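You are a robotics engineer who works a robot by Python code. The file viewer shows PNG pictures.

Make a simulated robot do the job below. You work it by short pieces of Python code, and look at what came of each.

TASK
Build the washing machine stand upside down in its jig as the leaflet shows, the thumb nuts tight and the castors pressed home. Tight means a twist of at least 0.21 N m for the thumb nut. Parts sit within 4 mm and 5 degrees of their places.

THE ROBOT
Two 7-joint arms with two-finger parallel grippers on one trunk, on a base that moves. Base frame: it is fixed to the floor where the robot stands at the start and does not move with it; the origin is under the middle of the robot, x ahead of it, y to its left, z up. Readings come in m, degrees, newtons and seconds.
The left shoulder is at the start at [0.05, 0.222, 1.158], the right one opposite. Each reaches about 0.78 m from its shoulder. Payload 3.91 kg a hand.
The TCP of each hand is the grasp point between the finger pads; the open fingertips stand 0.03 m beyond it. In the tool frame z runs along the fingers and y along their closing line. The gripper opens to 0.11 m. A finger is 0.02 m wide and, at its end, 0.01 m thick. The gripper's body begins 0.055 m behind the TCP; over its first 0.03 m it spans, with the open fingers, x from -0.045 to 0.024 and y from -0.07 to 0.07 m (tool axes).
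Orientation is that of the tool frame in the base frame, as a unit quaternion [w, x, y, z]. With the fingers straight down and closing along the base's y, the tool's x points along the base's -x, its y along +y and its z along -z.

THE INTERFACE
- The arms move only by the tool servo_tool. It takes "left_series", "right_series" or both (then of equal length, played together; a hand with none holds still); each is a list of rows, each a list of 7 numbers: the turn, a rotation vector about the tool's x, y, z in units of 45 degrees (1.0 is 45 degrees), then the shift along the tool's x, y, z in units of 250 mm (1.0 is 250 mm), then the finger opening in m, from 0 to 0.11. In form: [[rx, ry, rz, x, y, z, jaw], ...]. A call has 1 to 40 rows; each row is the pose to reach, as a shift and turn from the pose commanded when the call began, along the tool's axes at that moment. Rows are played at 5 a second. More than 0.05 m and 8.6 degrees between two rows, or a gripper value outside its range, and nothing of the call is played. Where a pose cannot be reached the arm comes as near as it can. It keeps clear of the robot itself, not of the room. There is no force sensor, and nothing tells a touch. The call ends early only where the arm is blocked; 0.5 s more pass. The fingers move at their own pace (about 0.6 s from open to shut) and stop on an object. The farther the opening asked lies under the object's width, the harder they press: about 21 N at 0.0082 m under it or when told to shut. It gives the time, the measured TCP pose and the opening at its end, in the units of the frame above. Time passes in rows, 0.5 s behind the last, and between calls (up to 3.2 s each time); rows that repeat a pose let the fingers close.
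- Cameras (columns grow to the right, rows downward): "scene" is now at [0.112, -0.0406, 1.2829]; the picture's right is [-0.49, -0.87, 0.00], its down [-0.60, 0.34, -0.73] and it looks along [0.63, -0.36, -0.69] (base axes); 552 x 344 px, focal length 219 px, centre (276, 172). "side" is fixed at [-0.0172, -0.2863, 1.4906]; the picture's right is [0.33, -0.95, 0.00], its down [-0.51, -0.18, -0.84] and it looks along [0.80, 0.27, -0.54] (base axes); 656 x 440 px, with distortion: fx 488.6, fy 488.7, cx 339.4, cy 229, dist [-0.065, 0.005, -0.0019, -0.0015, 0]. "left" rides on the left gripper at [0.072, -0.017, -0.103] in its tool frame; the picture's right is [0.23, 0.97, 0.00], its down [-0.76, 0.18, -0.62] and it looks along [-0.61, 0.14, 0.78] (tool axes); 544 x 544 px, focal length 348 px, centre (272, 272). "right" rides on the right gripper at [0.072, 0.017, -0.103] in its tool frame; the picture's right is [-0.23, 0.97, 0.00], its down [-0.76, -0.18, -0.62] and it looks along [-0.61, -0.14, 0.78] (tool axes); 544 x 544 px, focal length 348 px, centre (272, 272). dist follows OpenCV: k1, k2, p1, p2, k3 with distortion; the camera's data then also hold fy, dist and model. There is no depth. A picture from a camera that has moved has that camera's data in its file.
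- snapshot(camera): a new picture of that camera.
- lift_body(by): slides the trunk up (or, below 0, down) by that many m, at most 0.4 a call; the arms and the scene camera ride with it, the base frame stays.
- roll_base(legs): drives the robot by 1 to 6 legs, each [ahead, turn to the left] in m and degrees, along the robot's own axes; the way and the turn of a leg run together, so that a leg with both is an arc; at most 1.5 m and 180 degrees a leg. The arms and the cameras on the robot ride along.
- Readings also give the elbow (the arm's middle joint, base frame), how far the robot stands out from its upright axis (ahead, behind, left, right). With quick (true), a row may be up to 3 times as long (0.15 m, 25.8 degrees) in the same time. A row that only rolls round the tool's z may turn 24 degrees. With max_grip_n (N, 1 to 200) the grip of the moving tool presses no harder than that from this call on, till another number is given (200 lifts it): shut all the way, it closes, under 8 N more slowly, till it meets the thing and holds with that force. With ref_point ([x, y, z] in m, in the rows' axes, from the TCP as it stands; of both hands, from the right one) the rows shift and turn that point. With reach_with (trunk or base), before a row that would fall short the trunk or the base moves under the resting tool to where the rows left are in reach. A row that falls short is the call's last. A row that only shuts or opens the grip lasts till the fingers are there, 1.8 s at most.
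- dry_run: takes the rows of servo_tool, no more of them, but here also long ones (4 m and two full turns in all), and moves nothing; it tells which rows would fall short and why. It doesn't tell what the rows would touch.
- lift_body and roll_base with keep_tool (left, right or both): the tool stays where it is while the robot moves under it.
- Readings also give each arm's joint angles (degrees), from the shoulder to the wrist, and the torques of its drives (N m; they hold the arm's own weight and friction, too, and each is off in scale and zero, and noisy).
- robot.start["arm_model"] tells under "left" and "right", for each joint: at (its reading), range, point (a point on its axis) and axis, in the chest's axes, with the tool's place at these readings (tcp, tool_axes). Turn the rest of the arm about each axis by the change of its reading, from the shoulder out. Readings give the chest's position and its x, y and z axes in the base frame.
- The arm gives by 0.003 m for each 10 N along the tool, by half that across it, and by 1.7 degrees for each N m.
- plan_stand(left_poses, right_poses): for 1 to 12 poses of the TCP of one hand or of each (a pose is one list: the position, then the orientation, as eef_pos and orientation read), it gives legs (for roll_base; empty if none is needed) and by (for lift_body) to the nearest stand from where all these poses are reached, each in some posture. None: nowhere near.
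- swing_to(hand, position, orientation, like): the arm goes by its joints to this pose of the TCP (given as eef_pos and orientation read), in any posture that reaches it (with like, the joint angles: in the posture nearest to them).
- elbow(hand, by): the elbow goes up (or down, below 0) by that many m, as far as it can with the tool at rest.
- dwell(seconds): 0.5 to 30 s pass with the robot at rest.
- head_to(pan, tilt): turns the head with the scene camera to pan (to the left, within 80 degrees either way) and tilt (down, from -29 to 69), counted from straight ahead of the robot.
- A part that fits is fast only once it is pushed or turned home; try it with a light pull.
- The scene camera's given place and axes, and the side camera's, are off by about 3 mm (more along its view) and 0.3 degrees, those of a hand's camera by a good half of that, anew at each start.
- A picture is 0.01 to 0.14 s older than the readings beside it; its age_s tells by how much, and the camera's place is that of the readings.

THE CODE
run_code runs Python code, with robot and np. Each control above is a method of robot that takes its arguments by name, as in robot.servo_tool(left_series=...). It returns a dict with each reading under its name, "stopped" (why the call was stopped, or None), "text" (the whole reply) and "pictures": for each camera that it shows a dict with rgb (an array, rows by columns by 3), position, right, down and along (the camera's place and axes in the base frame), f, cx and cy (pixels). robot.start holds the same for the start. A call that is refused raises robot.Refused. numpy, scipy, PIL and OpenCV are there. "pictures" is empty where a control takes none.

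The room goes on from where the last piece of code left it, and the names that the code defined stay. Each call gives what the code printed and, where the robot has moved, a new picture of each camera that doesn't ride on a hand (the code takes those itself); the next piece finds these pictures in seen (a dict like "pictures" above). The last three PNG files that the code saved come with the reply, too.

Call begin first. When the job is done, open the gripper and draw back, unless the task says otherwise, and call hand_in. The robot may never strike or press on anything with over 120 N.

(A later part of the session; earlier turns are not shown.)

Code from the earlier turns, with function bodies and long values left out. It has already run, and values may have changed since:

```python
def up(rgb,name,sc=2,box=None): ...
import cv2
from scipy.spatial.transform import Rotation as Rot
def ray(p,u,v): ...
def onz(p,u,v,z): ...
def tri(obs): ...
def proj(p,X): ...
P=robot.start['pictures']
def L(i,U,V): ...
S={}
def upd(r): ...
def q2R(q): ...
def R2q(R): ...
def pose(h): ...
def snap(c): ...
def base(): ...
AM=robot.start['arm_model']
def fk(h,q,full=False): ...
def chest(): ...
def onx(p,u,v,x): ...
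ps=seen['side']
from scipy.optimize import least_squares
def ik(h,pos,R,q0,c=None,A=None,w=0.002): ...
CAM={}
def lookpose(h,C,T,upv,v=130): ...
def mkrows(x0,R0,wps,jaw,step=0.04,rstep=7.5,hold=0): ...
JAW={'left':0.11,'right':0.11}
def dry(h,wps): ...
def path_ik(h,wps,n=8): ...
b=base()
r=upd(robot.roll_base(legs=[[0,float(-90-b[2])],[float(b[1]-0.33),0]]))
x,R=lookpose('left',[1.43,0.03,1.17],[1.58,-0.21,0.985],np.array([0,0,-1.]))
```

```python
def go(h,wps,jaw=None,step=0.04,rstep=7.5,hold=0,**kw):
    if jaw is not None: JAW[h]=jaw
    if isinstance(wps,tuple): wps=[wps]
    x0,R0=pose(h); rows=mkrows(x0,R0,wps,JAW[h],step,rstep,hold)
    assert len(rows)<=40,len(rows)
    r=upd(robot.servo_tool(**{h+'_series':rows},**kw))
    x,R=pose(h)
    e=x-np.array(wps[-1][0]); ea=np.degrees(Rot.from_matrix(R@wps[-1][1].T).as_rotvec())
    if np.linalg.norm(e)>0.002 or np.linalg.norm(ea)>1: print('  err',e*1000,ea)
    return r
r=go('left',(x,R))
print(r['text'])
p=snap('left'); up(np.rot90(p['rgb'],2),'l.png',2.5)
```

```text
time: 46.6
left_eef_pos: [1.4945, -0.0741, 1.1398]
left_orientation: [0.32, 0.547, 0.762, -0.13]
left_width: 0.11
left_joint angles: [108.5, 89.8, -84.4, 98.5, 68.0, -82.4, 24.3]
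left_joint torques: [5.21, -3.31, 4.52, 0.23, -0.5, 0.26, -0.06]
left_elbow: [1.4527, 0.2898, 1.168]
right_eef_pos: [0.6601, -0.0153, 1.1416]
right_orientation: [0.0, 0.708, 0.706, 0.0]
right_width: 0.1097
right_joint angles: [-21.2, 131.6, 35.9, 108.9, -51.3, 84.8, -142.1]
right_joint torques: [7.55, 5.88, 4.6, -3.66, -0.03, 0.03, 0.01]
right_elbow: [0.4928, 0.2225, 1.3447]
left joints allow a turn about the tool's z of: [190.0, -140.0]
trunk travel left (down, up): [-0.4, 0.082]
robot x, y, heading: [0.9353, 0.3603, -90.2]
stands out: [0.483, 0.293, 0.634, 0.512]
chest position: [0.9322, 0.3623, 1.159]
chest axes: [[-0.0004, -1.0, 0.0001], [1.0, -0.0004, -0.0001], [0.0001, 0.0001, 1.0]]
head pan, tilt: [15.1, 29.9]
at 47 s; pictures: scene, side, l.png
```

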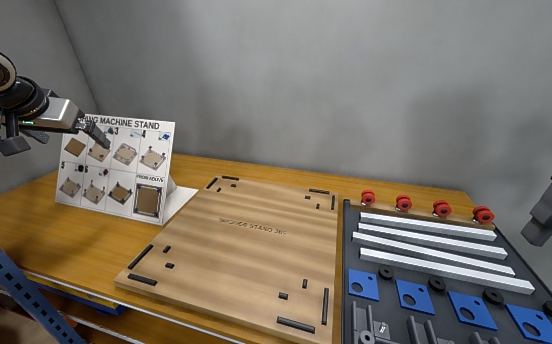

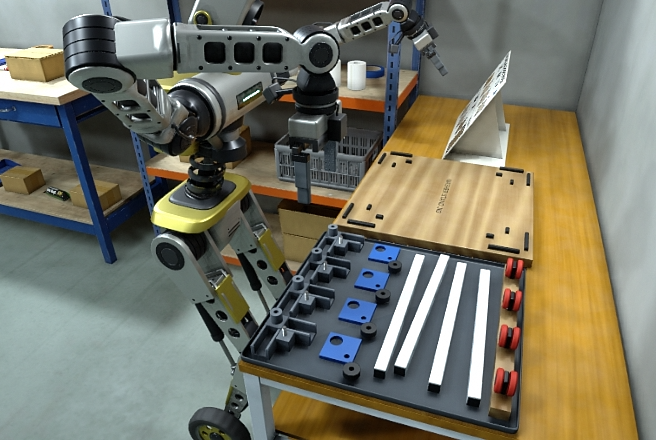

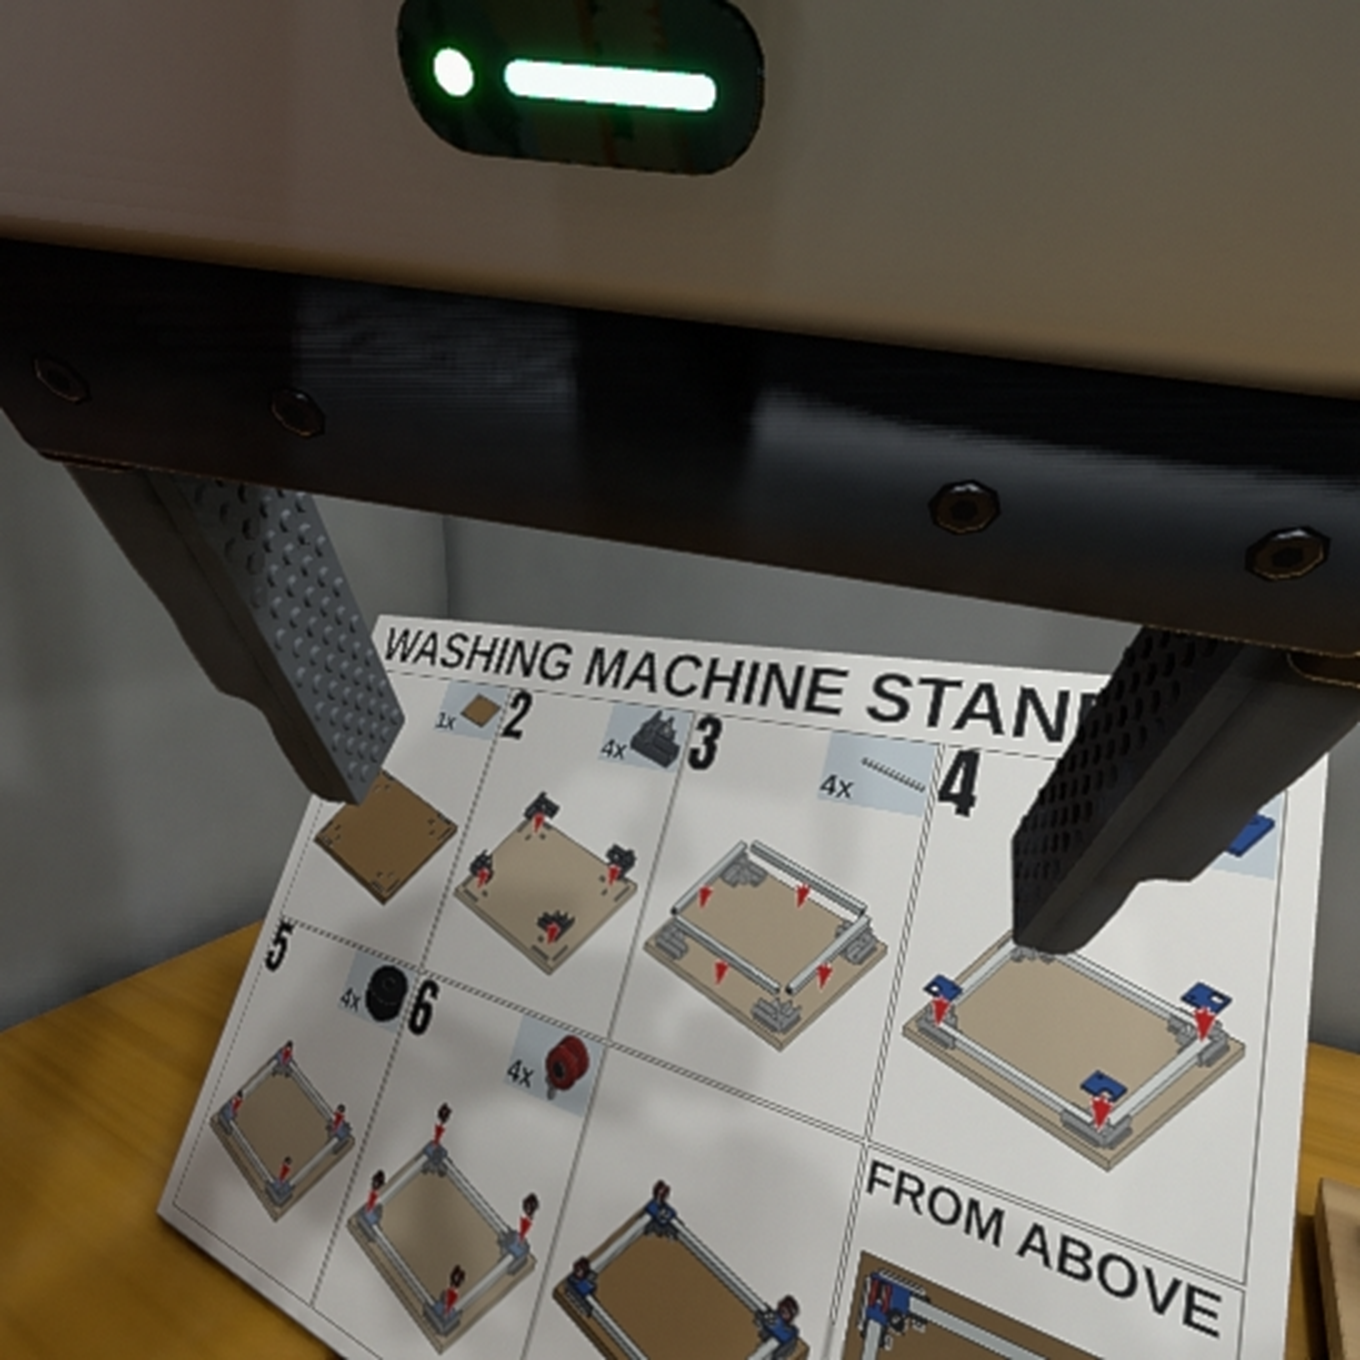

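```python
LO=np.array([1.396,-0.138,0.855]);LV=np.array([0,-0.483,0.875]);LN=np.array([0,0.875,0.483])
def handpts(x,R,jaw=0.11):
    pts=[[a,s*(jaw/2+b),0.03] for a in(-.01,.01) for s in(-1,1) for b in (0,.012)]
    pts+=[[a,b,c] for a in(-.045,.03) for b in(-.08,.08) for c in(-.055,-.12)]
    pts+=[[0.10,b,c] for b in(-.04,.04) for c in(-.09,-.14)]
    return x+np.array(pts)@R.T
cands=[]
for T,C in [(LO+[.075,0,0]+.075*LV,[1.45,0.0,1.05]),(LO+[.19,0,0]+.075*LV,[1.49,-0.01,1.07])]:
    x,R=lookpose('left',C,T,np.array([0,0,-1.]),v=120)
    hp=handpts(x,R); print('clear',((hp-LO)@LN).min(),hp[:,2].min(),hp[:,0].max(),hp[:,1].max(),'wrist',x-.19*R[:,2])
    path_ik('left',[(x,R)],2); dry('left',[(x,R)]); cands.append((x,R))
```

```text
clear 0.05949948112481014 0.9770702575682754 1.5434405555407107 0.045724008745738245 wrist [ 1.4501 -0.0039  1.1646]
[103.  91. -90.  98.  73. -67.  15.] 0.0 0.0 [1.452 0.298 1.162]
[ 97.  89. -96.  93.  81. -53.   1.] 0.0 0.0 [1.451 0.285 1.16 ]
every row is in reach
clear 0.05257416402083982 0.9934022242130681 1.6247174855214594 0.04961275198475727 wrist [ 1.4934 -0.0165  1.1844]
[103.  89. -89.  91.  69. -71.  21.] 0.0 0.0 [1.452 0.287 1.165]
[ 98.  85. -94.  80.  73. -61.  16.] 0.0 0.0 [1.449 0.268 1.164]
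every row is in reach
at 47 s; pictures: scene, side
```

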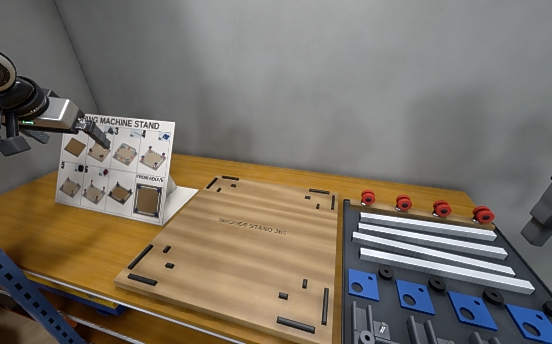

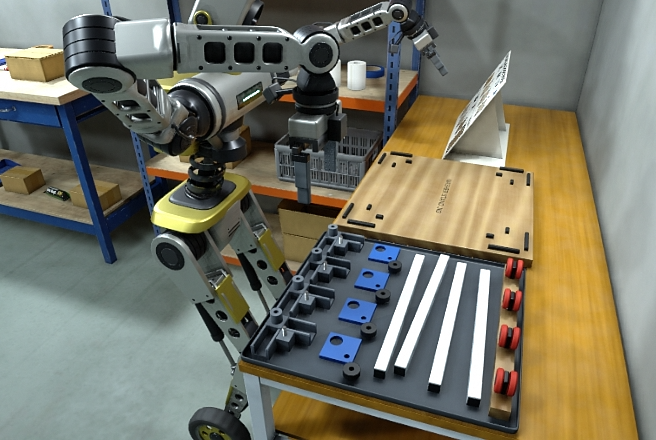

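```python
def rect(p,O,U,V,w,h,res):
    # image: columns along U, rows along V
    a,b=np.meshgrid(np.arange(int(w/res))*res,np.arange(int(h/res))*res)
    X=np.asarray(O)+a[...,None]*np.asarray(U)+b[...,None]*np.asarray(V)
    uv=proj(p,X).astype(np.float32)
    return cv2.remap(np.ascontiguousarray(p['rgb']),uv[...,0],uv[...,1],cv2.INTER_CUBIC)
lp=[]
for i,c_ in enumerate(cands):
    go('left',c_); p=snap('left'); lp.append(p)
up(rect(lp[0],LO+[.22,0,0]+.15*LV,[-1,0,0],-LV,.23,.15,0.00015),'l0.png',1)
up(rect(lp[1],LO+[.42,0,0]+.15*LV,[-1,0,0],-LV,.32,.15,0.0002),'l1.png',1)
```

```text
at 49 s; pictures: scene, side, l0.png, l1.png
```

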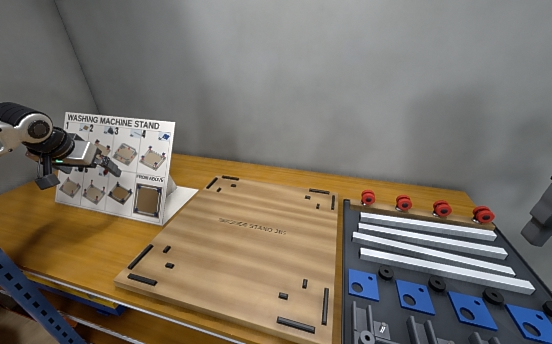

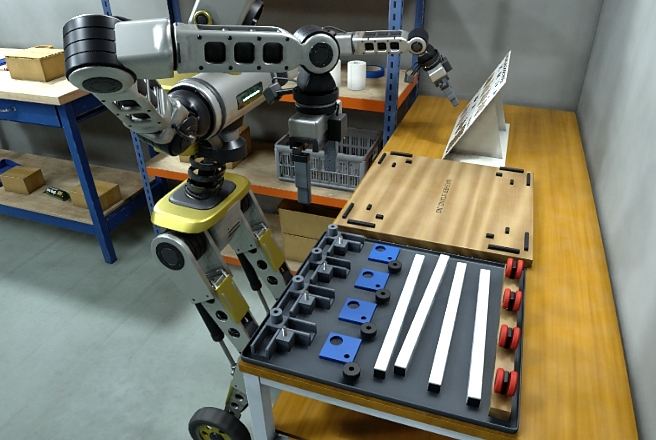

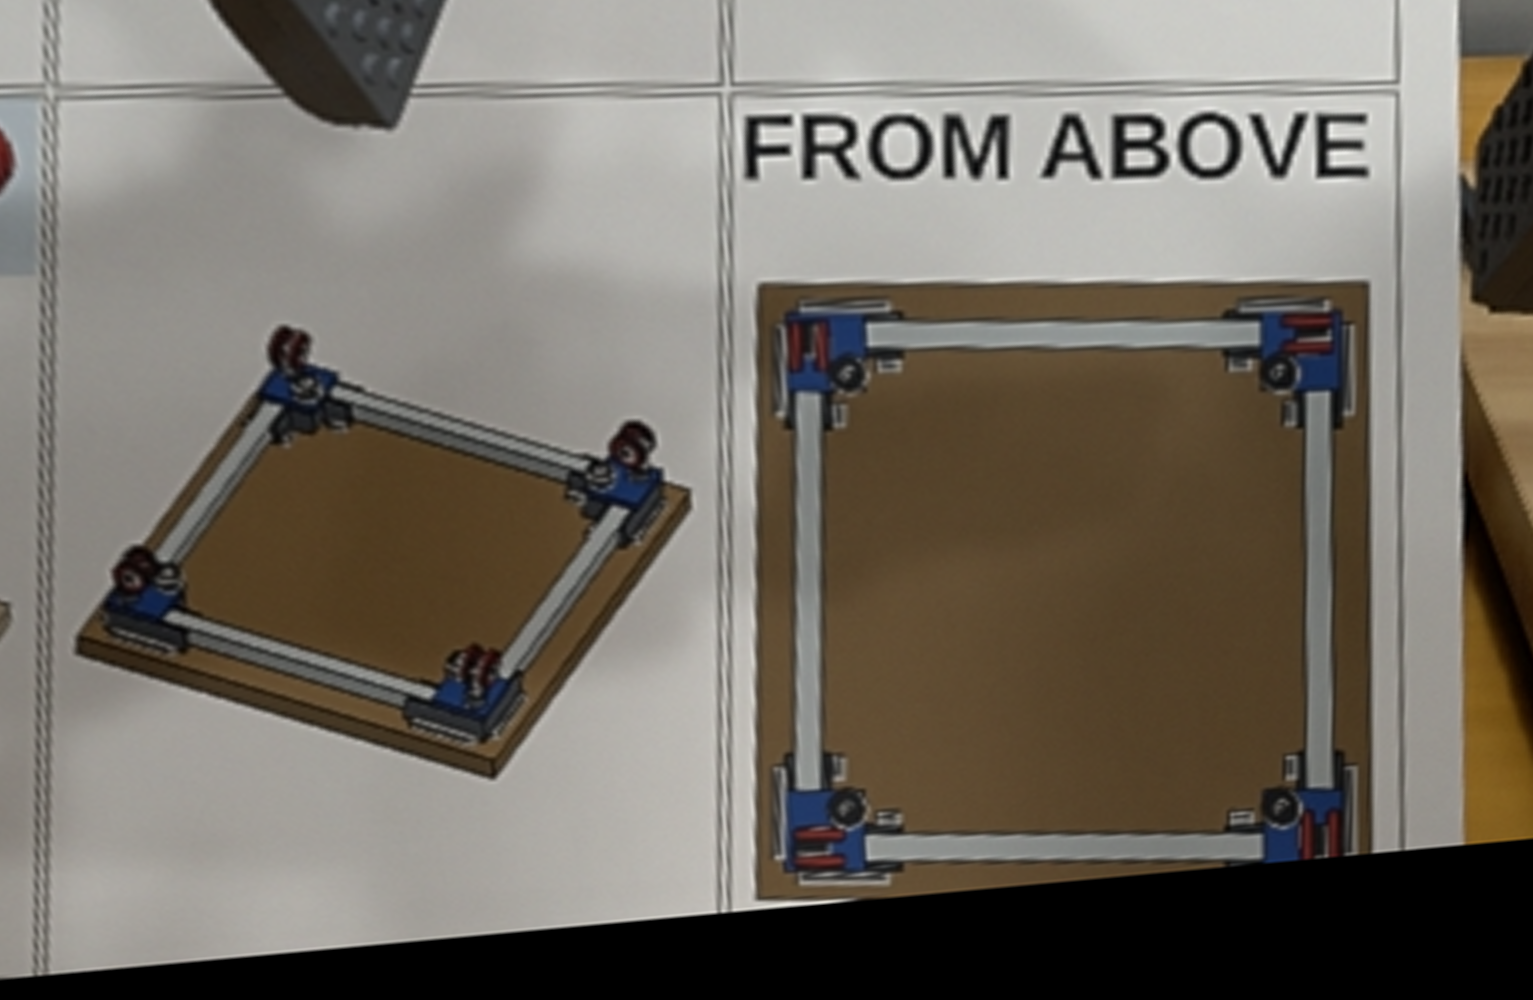

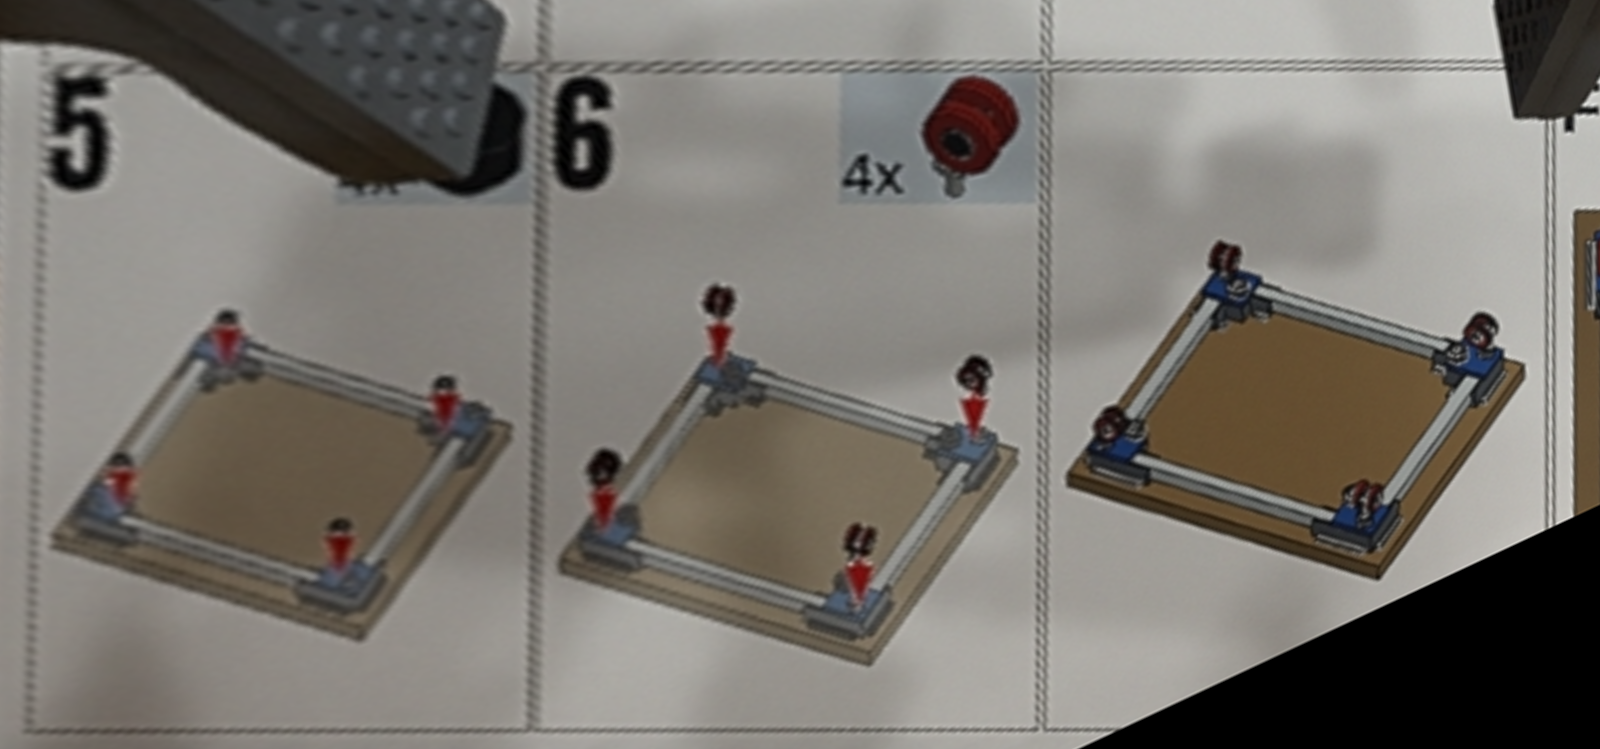

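```python
cands=[]
for T,C in [(LO+[.24,0,0]+.21*LV,[1.51,-0.06,1.18]),(LO+[.10,0,0]+.21*LV,[1.46,-0.06,1.17])]:
    x,R=lookpose('left',C,T,np.array([0,0,-1.]),v=120)
    hp=handpts(x,R); print('clear',((hp-LO)@LN).min(),hp[:,2].min(),hp[:,0].max(),hp[:,1].max(),'wrist',x-.19*R[:,2])
    path_ik('left',[(x,R)],1); cands.append((x,R))
    assert ((hp-LO)@LN).min()>0.04
for i,c_ in enumerate(cands):
    go('left',c_); p=snap('left'); lp.append(p)
up(rect(lp[2],LO+[.42,0,0]+.28*LV,[-1,0,0],-LV,.32,.15,0.0002),'l0.png',1)
up(rect(lp[3],LO+[.22,0,0]+.28*LV,[-1,0,0],-LV,.23,.15,0.00015),'l1.png',1)
```

```text
clear 0.06542570042969872 1.1148786885557394 1.6551582613193776 0.003968282077974977 wrist [ 1.5078 -0.0575  1.2946]
[107.  71. -86.  59.  68. -71.   9.] 0.0 0.0 [1.429 0.202 1.195]
clear 0.0620733971903344 1.0986735148349265 1.5585386566137334 -0.014608665950221533 wrist [ 1.4601 -0.0624  1.2846]
[104.  73. -84.  71.  81. -71.  -4.] 0.0 0.0 [1.432 0.208 1.187]
  err [-0.7867  2.1312  0.3511] [ 0.1543 -0.1739 -0.0195]
  err [ 0.9992 -1.186  -1.8754] [ 0.0065  0.0328 -0.0321]
at 51 s; pictures: scene, side, l0.png, l1.png
```

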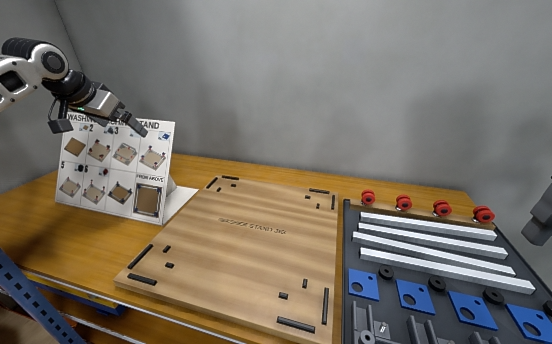

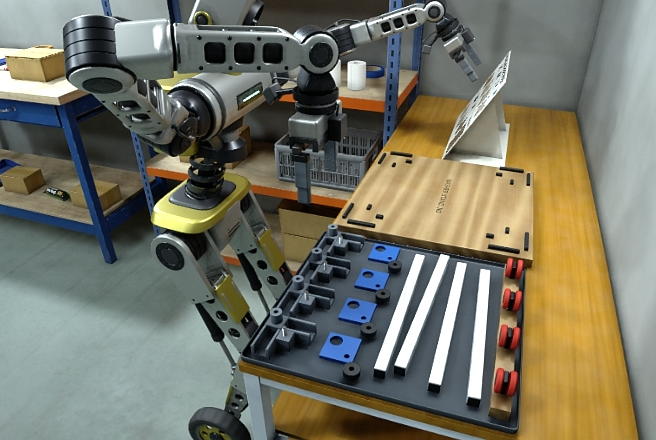

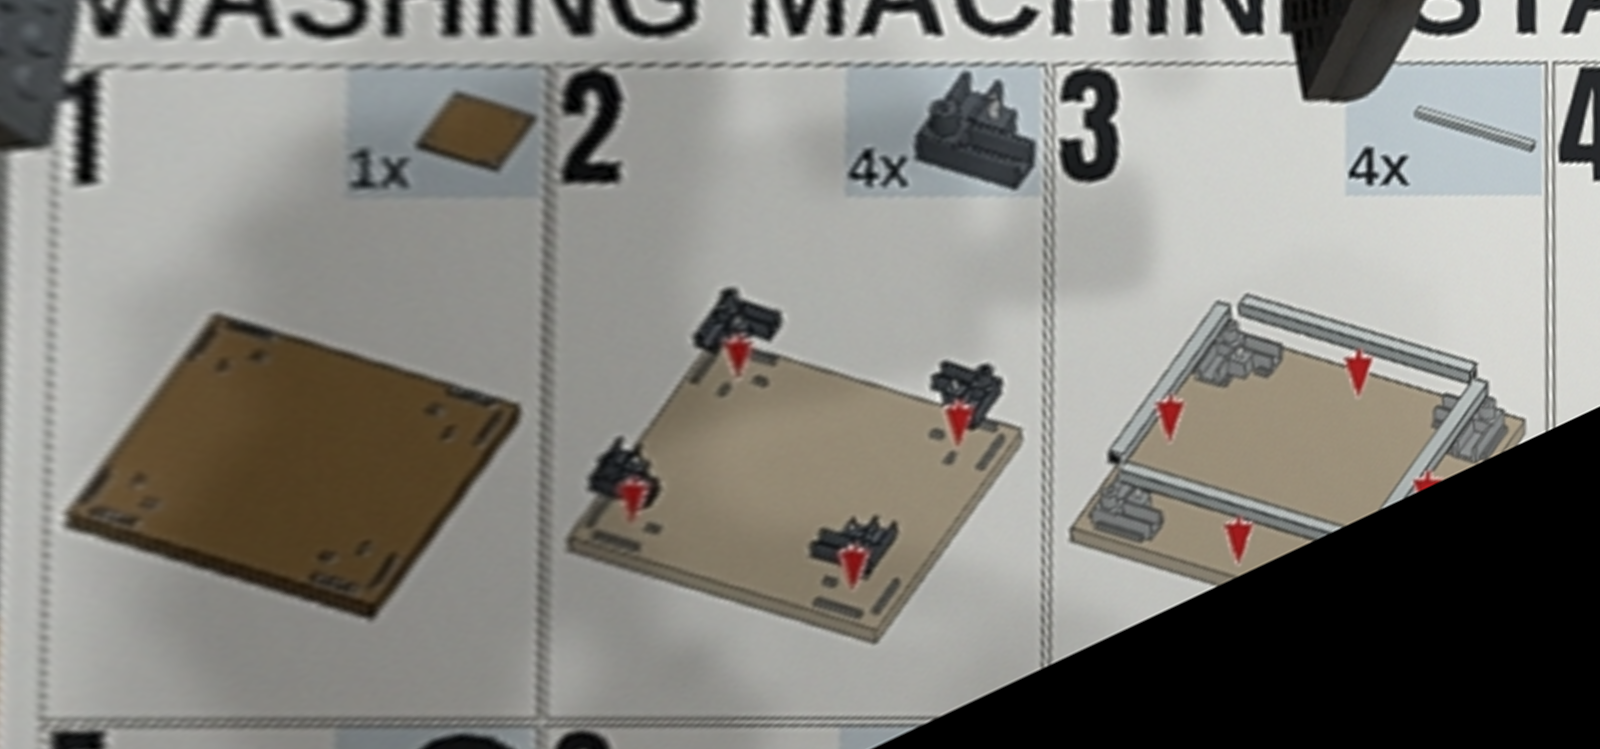

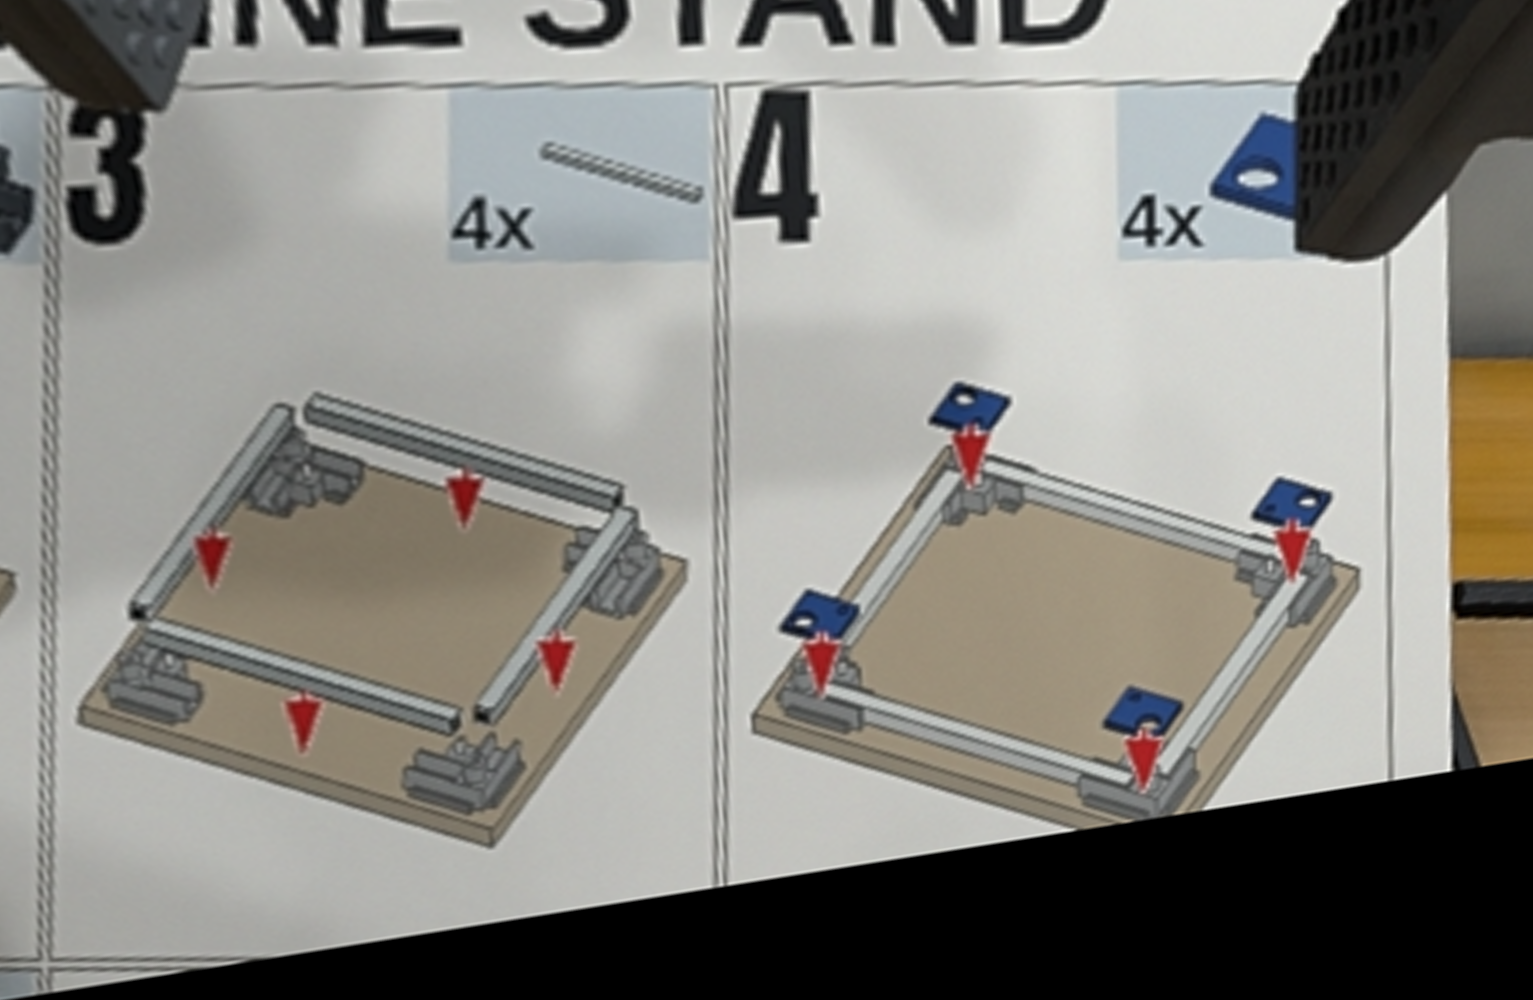

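```python
def Rz(a): return Rot.from_euler('z',a,degrees=True).as_matrix()
def Rd(psi,tilt=0):
    # tool down, camera looks toward azimuth psi; tilt>0 turns the camera toward straight down
    return Rz(psi)@np.diag([-1.,1,-1])@Rot.from_euler('y',tilt,degrees=True).as_matrix()
print(Rd(0,20)@CAM['left'][1][:,2])
def campose(h,C,psi,tilt):
    R=Rd(psi,tilt); return np.array(C)-R@CAM[h][0],R
wl=campose('left',[1.17,-0.08,1.27],-90,15)
wr=campose('right',[0.72,-0.06,1.25],-90,15)
print(wl,wr)
path_ik('left',[wl],4); dry('left',[wl]); path_ik('right',[wr],3); dry('right',[wr]);
```

```text
[ 0.3018  0.1428 -0.9427]
(array([ 1.1869, -0.1236,  1.1517]), array([[-0.    ,  1.    , -0.    ],
       [ 0.9659,  0.    ,  0.2588],
       [ 0.2588,  0.    , -0.9659]])) (array([ 0.7026, -0.1036,  1.1292]), array([[-0.    ,  1.    , -0.    ],
       [ 0.9659,  0.    ,  0.2588],
       [ 0.2588,  0.    , -0.9659]]))
[107.  66. -84.  75.  81. -89.   7.] 0.0 0.0 [1.419 0.179 1.2  ]
[ 109.   57.  -85.   75.   87. -103.   16.] 0.0 0.0 [1.394 0.142 1.217]
[ 110.   46.  -87.   71.   97. -113.   26.] 0.0 0.0 [1.357 0.106 1.234]
[ 119.   34. -108.   64.  120. -113.   31.] 0.0 0.0 [1.305 0.084 1.278]
every row is in reach
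[ -30.  139.   38.   99.  -47.   87. -146.] 0.0 0.0 [0.524 0.184 1.351]
[ -38.  145.   42.   87.  -44.   91. -149.] 0.0 0.0 [0.551 0.146 1.345]
[ -57.  145.   65.   74.  -55.  105. -144.] 0.0 0.0 [0.556 0.094 1.288]
every row is in reach
at 51 s; pictures: scene, side
```

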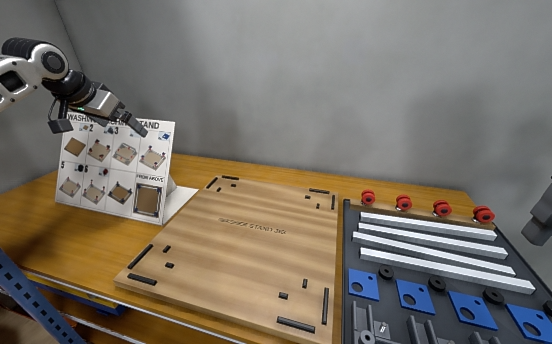

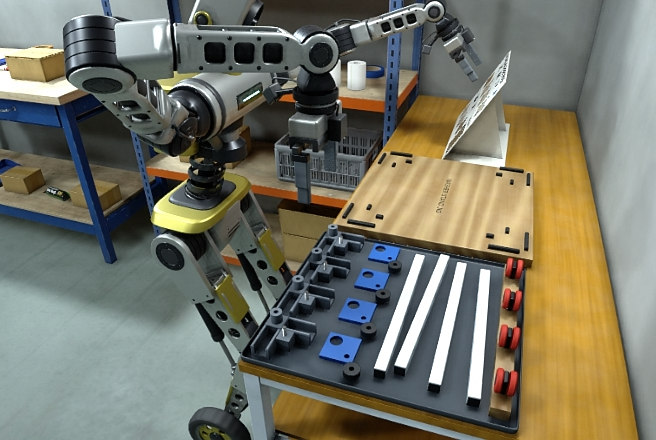

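```python
wl=campose('left',[1.19,0.06,1.27],-90,0)
wr=campose('right',[0.70,0.07,1.25],-90,0)
go('left',[(pose('left')[0]+[-.06,.04,.02],pose('left')[1]),wl]); go('right',wr)
pl=snap('left');pr=snap('right')
def top(p,x0,x1,y0,y1,z,res):
    # as seen by the robot facing -y: columns toward -x, rows toward +y
    return rect(p,[x1,y0,z],[-1,0,0],[0,1,0],x1-x0,y1-y0,res)
up(np.rot90(pl['rgb'][:380],2),'l.png',2.5);up(np.rot90(pr['rgb'][:380],2),'r.png',2.5)
print(S['text'])
```

```text
err [-1.3 -0.9  1.4] [ 0.2431 -0.4052 -0.    ]
time: 54.5
left_eef_pos: [1.2056, -0.0134, 1.1685]
left_orientation: [0.001, 0.708, 0.707, 0.002]
left_width: 0.11
left_joint angles: [122.3, 59.2, -90.6, 105.9, 114.4, -111.2, 51.0]
left_joint torques: [8.46, -2.59, 3.66, -1.8, -0.02, -0.09, -0.11]
left_elbow: [1.4014, 0.17, 1.2485]
right_eef_pos: [0.6813, -0.0023, 1.1438]
right_orientation: [0.0, 0.708, 0.706, -0.001]
right_width: 0.1097
right_joint angles: [-20.4, 133.6, 37.6, 111.8, -49.2, 83.6, -138.3]
right_joint torques: [7.56, 4.35, 4.08, -4.24, 0.02, 0.02, -0.06]
right_elbow: [0.5014, 0.2229, 1.3541]
right joints allow a turn about the tool's z of: [320.0, -40.0]
trunk travel left (down, up): [-0.4, 0.082]
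robot x, y, heading: [0.9353, 0.3603, -90.2]
stands out: [0.422, 0.293, 0.53, 0.504]
chest position: [0.9337, 0.3624, 1.1572]
chest axes: [[-0.0004, -1.0, -0.0001], [1.0, -0.0004, 0.0001], [-0.0001, -0.0001, 1.0]]
head pan, tilt: [15.1, 29.9]
at 54 s; pictures: scene, side, l.png, r.png
```

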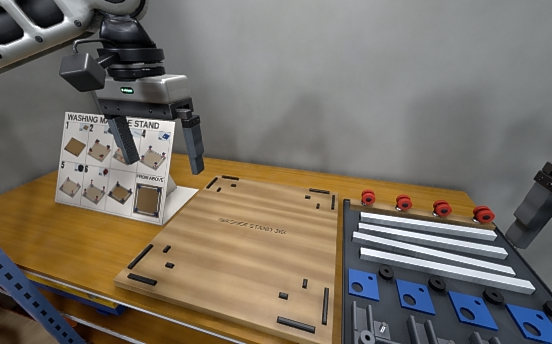

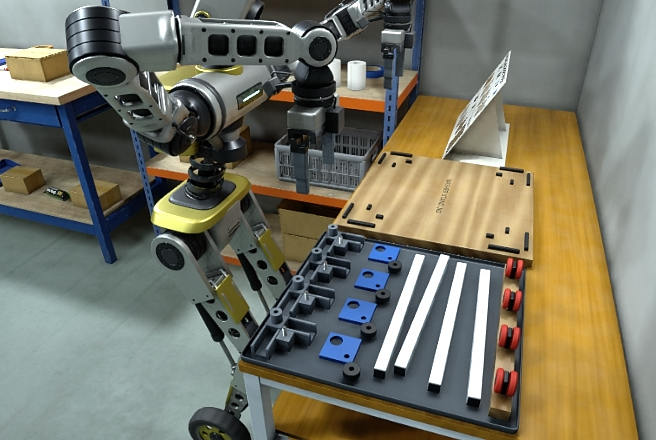

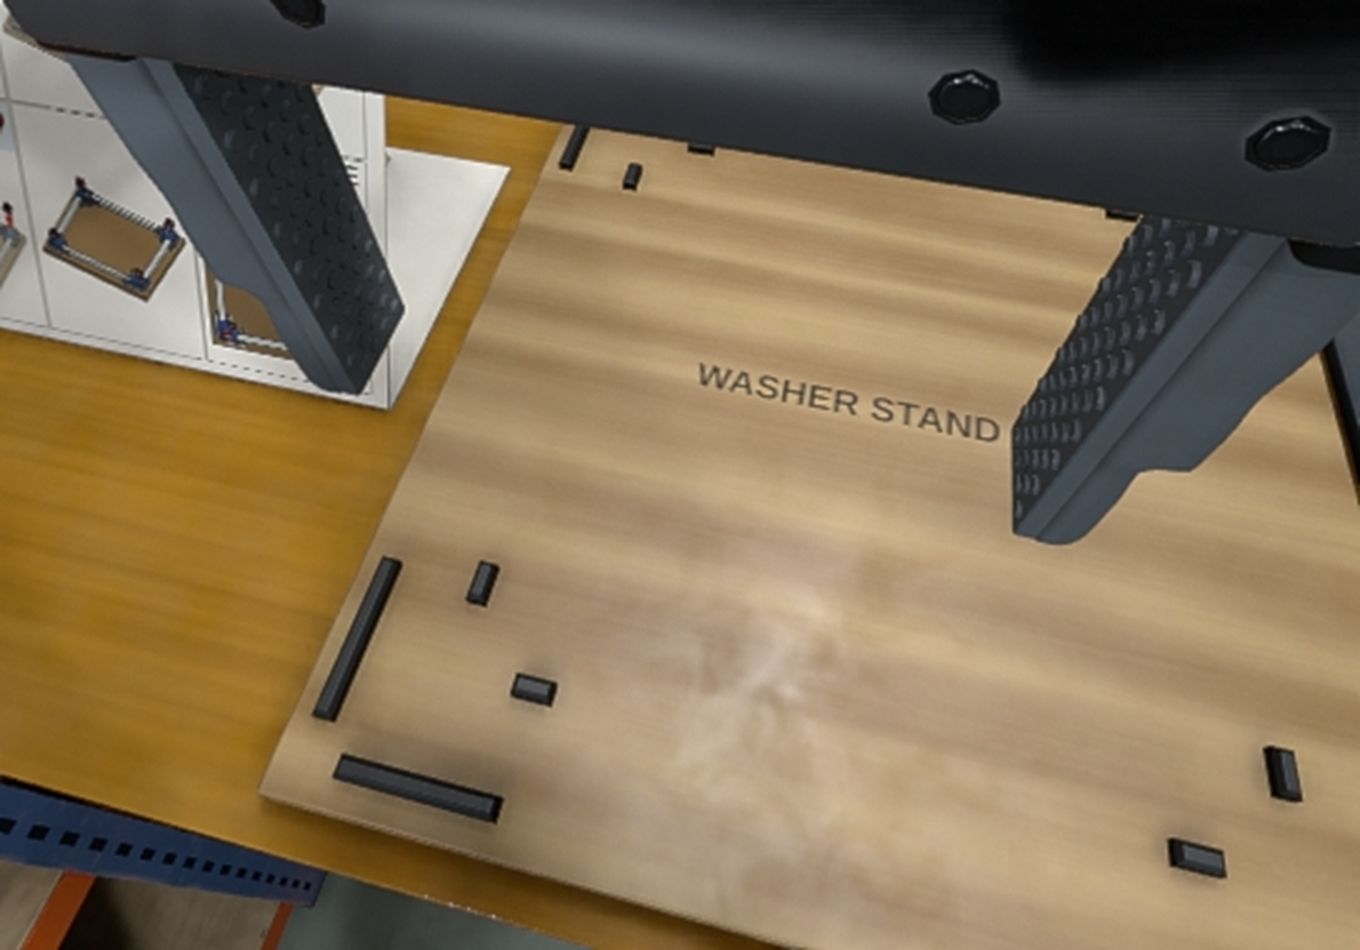

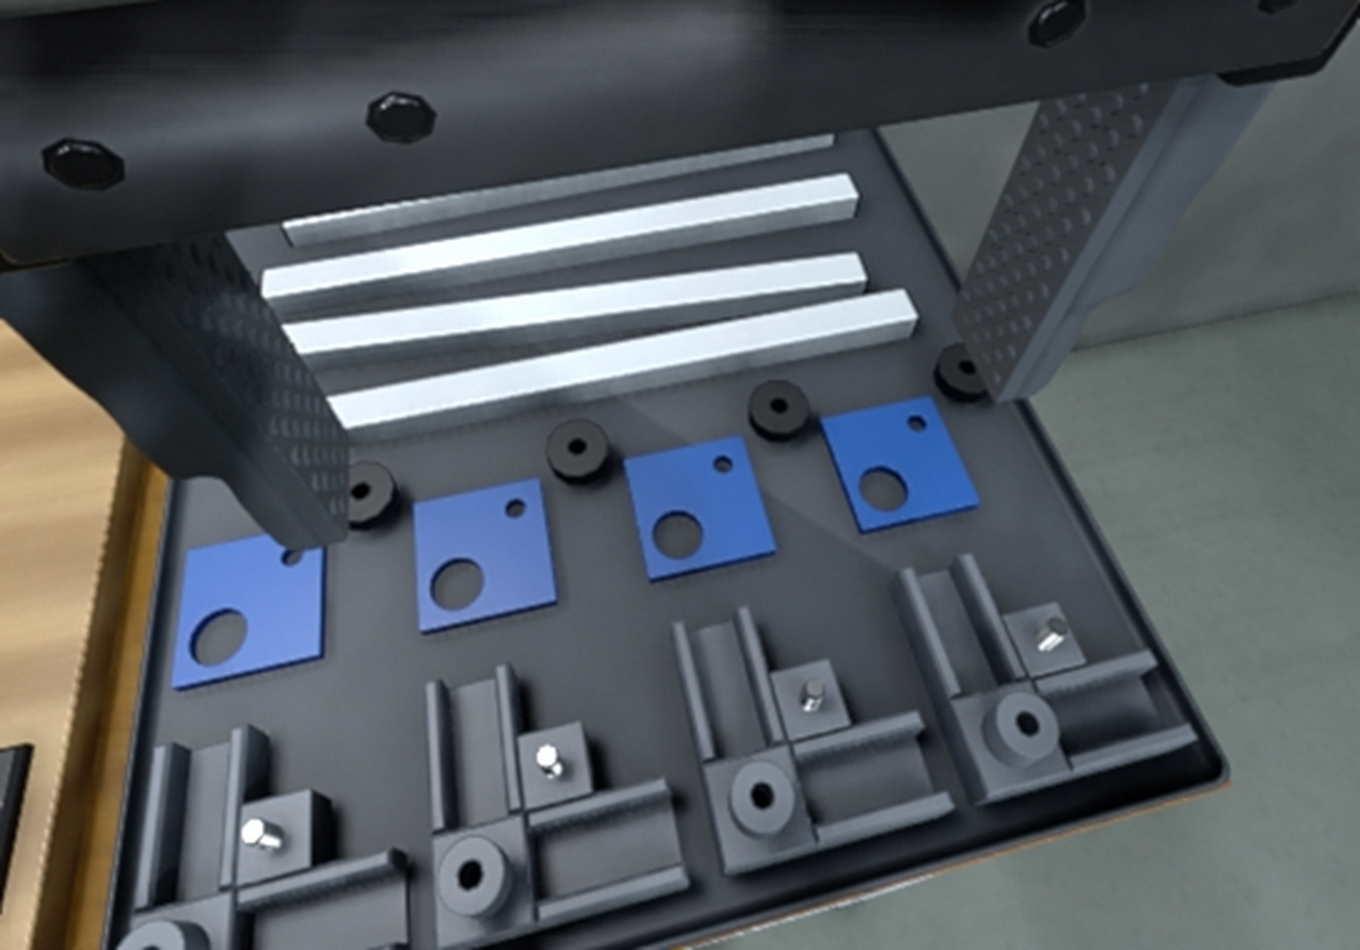

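```python
up(top(pl,0.92,1.42,-0.44,0.08,0.872,0.0004),'l.png',1)
up(top(pr,0.45,0.97,-0.44,0.08,0.856,0.0004),'r.png',1)
def PP(x,R): return [float(v) for v in x]+R2q(R)
for name,kw in [('R far both',dict(right_poses=[PP([1.34,-0.36,0.92],Rd(-90)),PP([0.99,-0.36,0.92],Rd(-90))])),
   ('R all4',dict(right_poses=[PP([1.34,-0.36,0.92],Rd(-90)),PP([0.99,-0.36,0.92],Rd(-90)),PP([1.34,0.01,0.92],Rd(-90)),PP([0.99,0.01,0.92],Rd(-90))])),
   ('L all4',dict(left_poses=[PP([1.34,-0.36,0.92],Rd(-90)),PP([0.99,-0.36,0.92],Rd(-90)),PP([1.34,0.01,0.92],Rd(-90)),PP([0.99,0.01,0.92],Rd(-90))])),
   ('R far',dict(right_poses=[PP([0.9,-0.48,0.92],Rd(-90))])),
   ]:
    try: print(name,robot.plan_stand(**kw)['text'])
    except Exception as e: print(name,e)
```

```text
R far both legs: None
by: None
R all4 legs: None
by: None
L all4 legs: None
by: None
R far legs: None
by: None
at 54 s; pictures: scene, side, l.png, r.png
```

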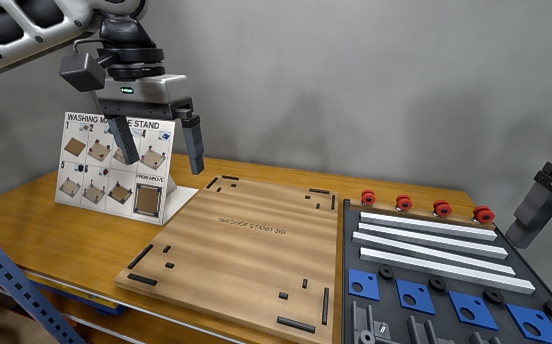

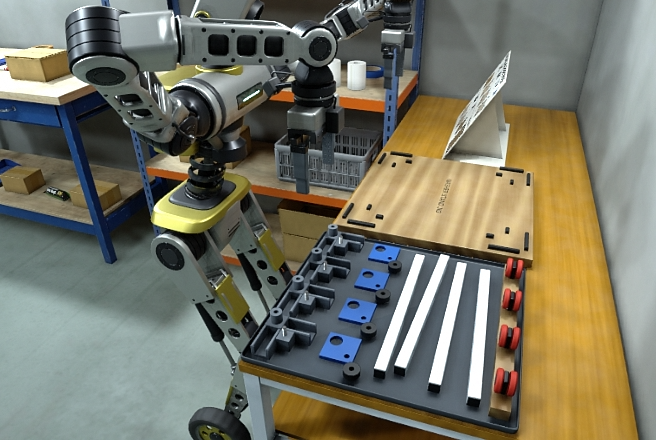

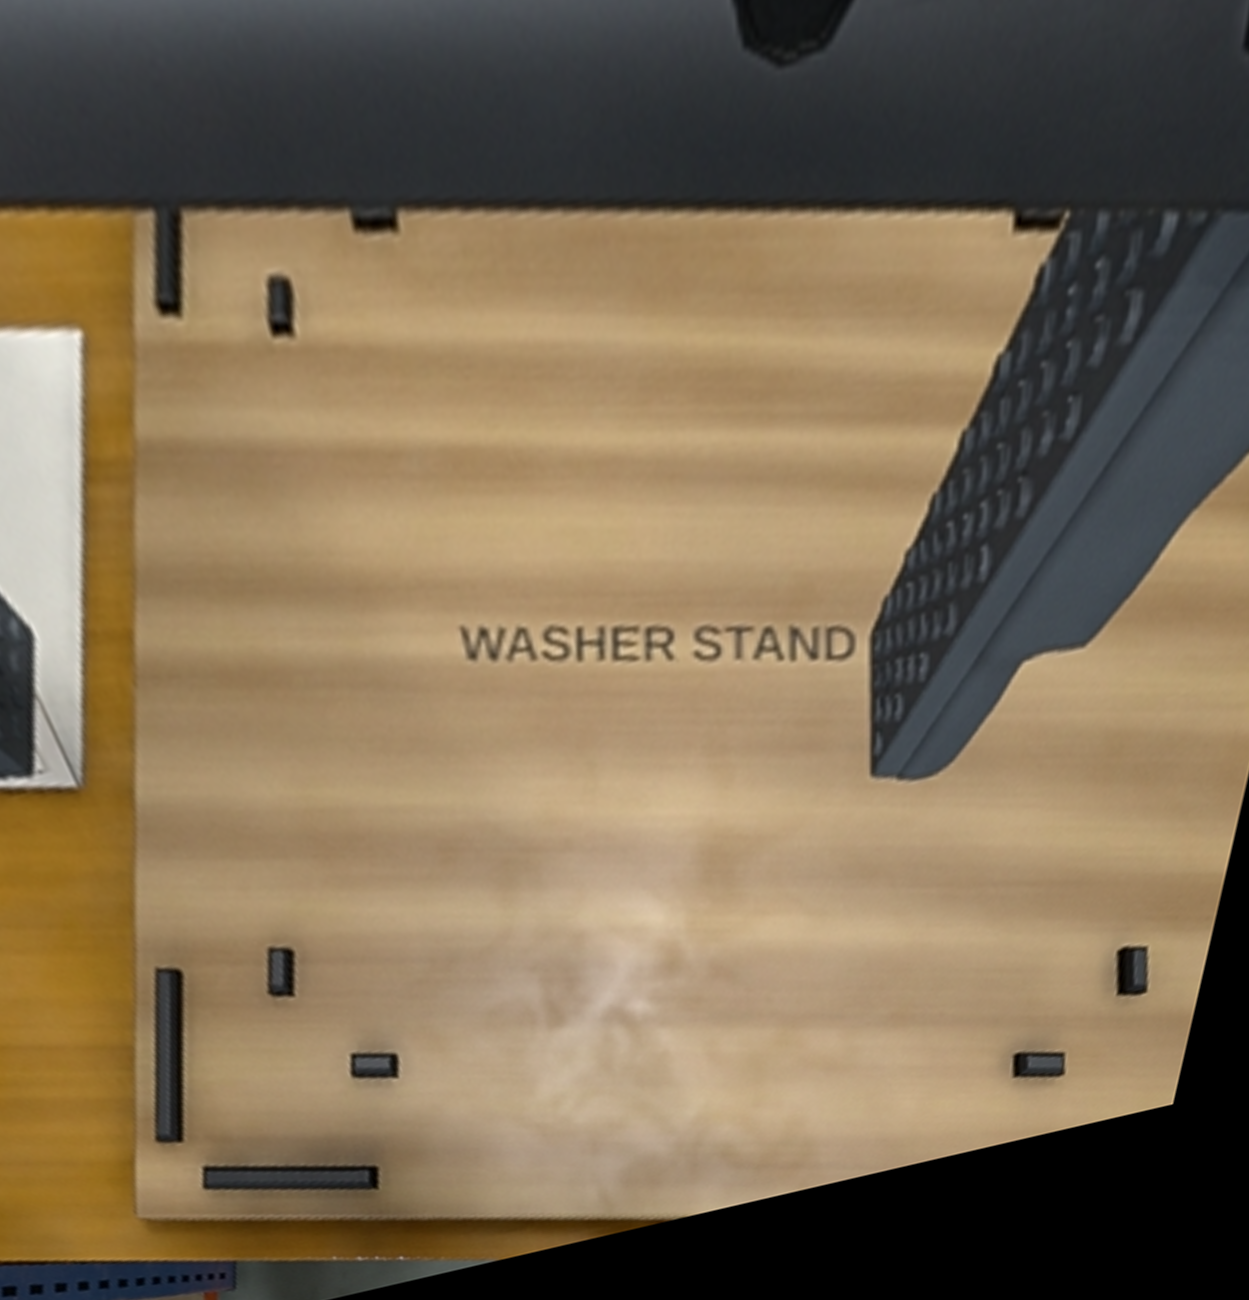

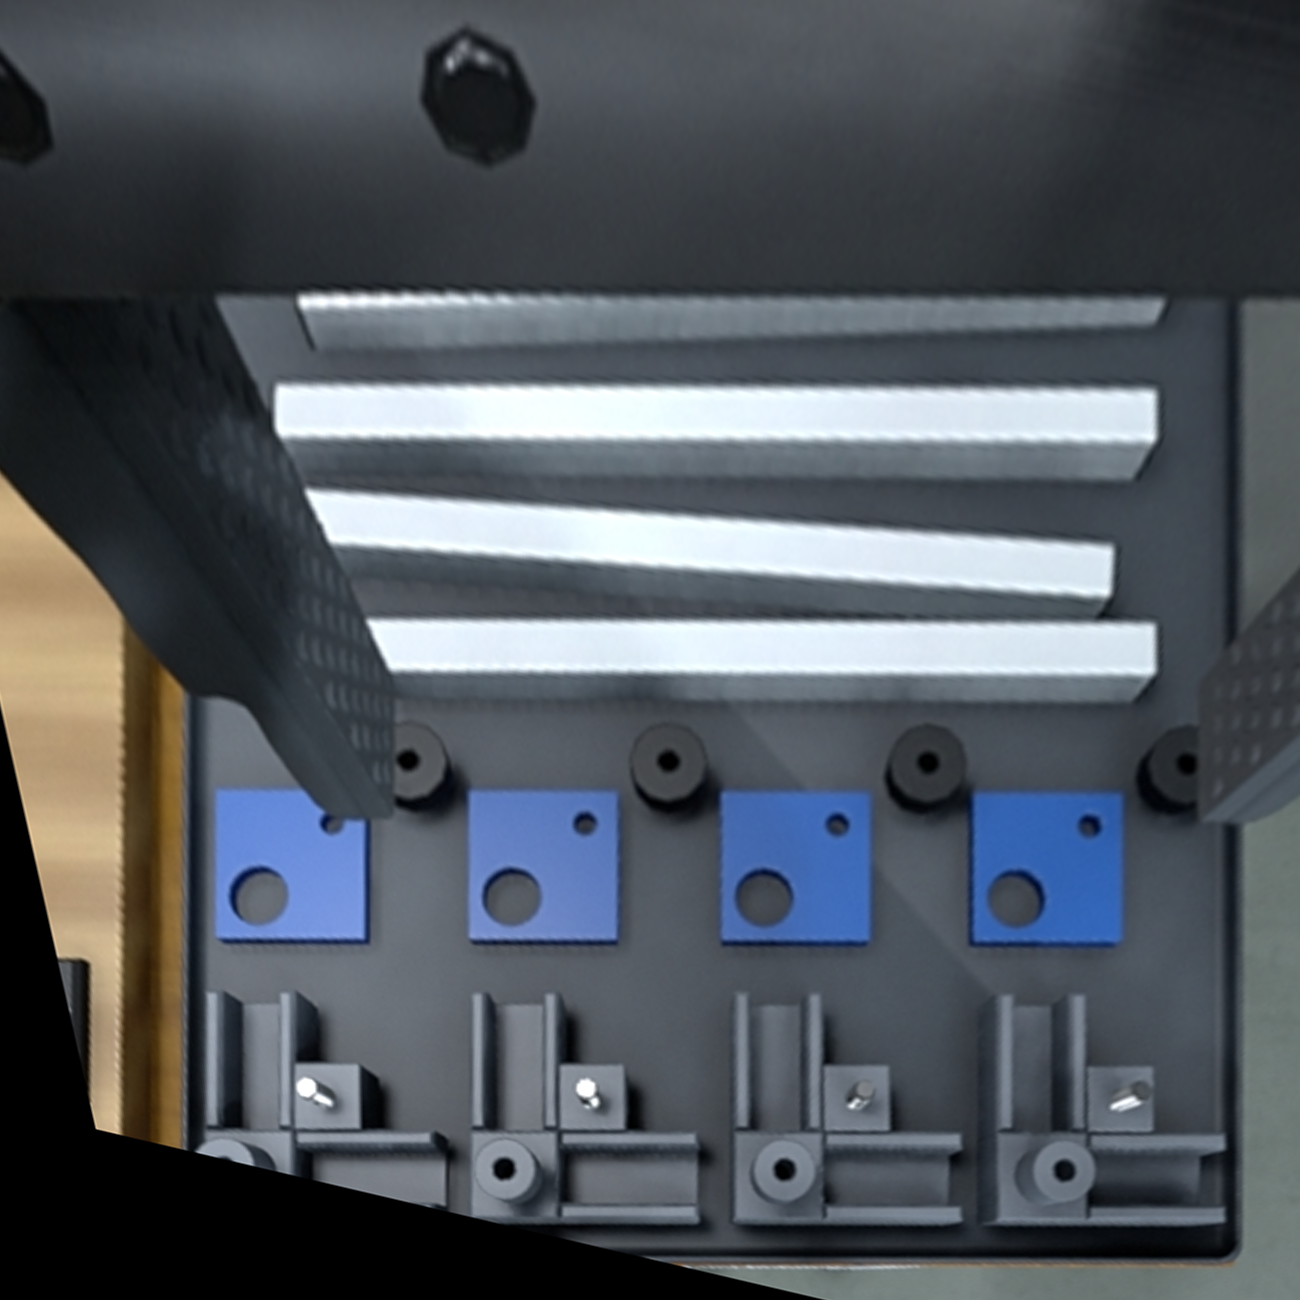

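```python
def endof(legs):
    x,y,h=base()
    for d,a in legs:
        hr=np.radians(h);ar=np.radians(a)
        if abs(ar)<1e-6: x+=d*np.cos(hr);y+=d*np.sin(hr)
        else: x+=d/ar*(np.sin(hr+ar)-np.sin(hr)); y-=d/ar*(np.cos(hr+ar)-np.cos(hr))
        h+=a
    return np.array([x,y,h])
for h in ['right','left']:
  for X in [[0.97,-0.28,.92],[0.97,-0.32,.92],[0.97,-0.36,.92],[0.97,-0.40,.92],[1.32,-0.32,.92],[1.32,-0.36,.92],[0.7,-0.39,.92]]:
    r=robot.plan_stand(**{h+'_poses':[PP(X,Rd(-90))]})
    print(h,X,r.get('legs'),r.get('by'),endof(r['legs']) if r.get('legs') is not None else None)
```

```text
right [0.97, -0.28, 0.92] [[0.0, -45.0], [-0.1061, 0.0], [0.0, 105.0]] 0.0 [  1.0106   0.4351 -30.2   ]
right [0.97, -0.32, 0.92] [[0.0, -45.0], [-0.1061, 0.0], [0.0, 105.0]] 0.0 [  1.0106   0.4351 -30.2   ]
right [0.97, -0.36, 0.92] None None None
right [0.97, -0.4, 0.92] None None None
right [1.32, -0.32, 0.92] [[0.0, -78.7], [-0.3824, 0.0], [0.0, 138.7]] 0.0 [  1.3105   0.4339 -30.2   ]
right [1.32, -0.36, 0.92] None None None
right [0.7, -0.39, 0.92] None None None
left [0.97, -0.28, 0.92] [[-0.075, 0.0], [0.0, -60.0]] 0.0 [   0.9356    0.4353 -150.2   ]
left [0.97, -0.32, 0.92] [[-0.075, 0.0], [0.0, -60.0]] 0.0 [   0.9356    0.4353 -150.2   ]
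left [0.97, -0.36, 0.92] None None None
left [0.97, -0.4, 0.92] None None None
left [1.32, -0.32, 0.92] [[0.0, -76.0], [-0.3092, 0.0], [0.0, 16.0]] 0.0 [   1.2356    0.4341 -150.2   ]
left [1.32, -0.36, 0.92] None None None
left [0.7, -0.39, 0.92] [[0.0, -61.4], [0.9397, 0.0], [0.0, 61.4]] 0.0 [  0.1087  -0.0866 -90.2   ]
at 54 s; pictures: scene, side
```

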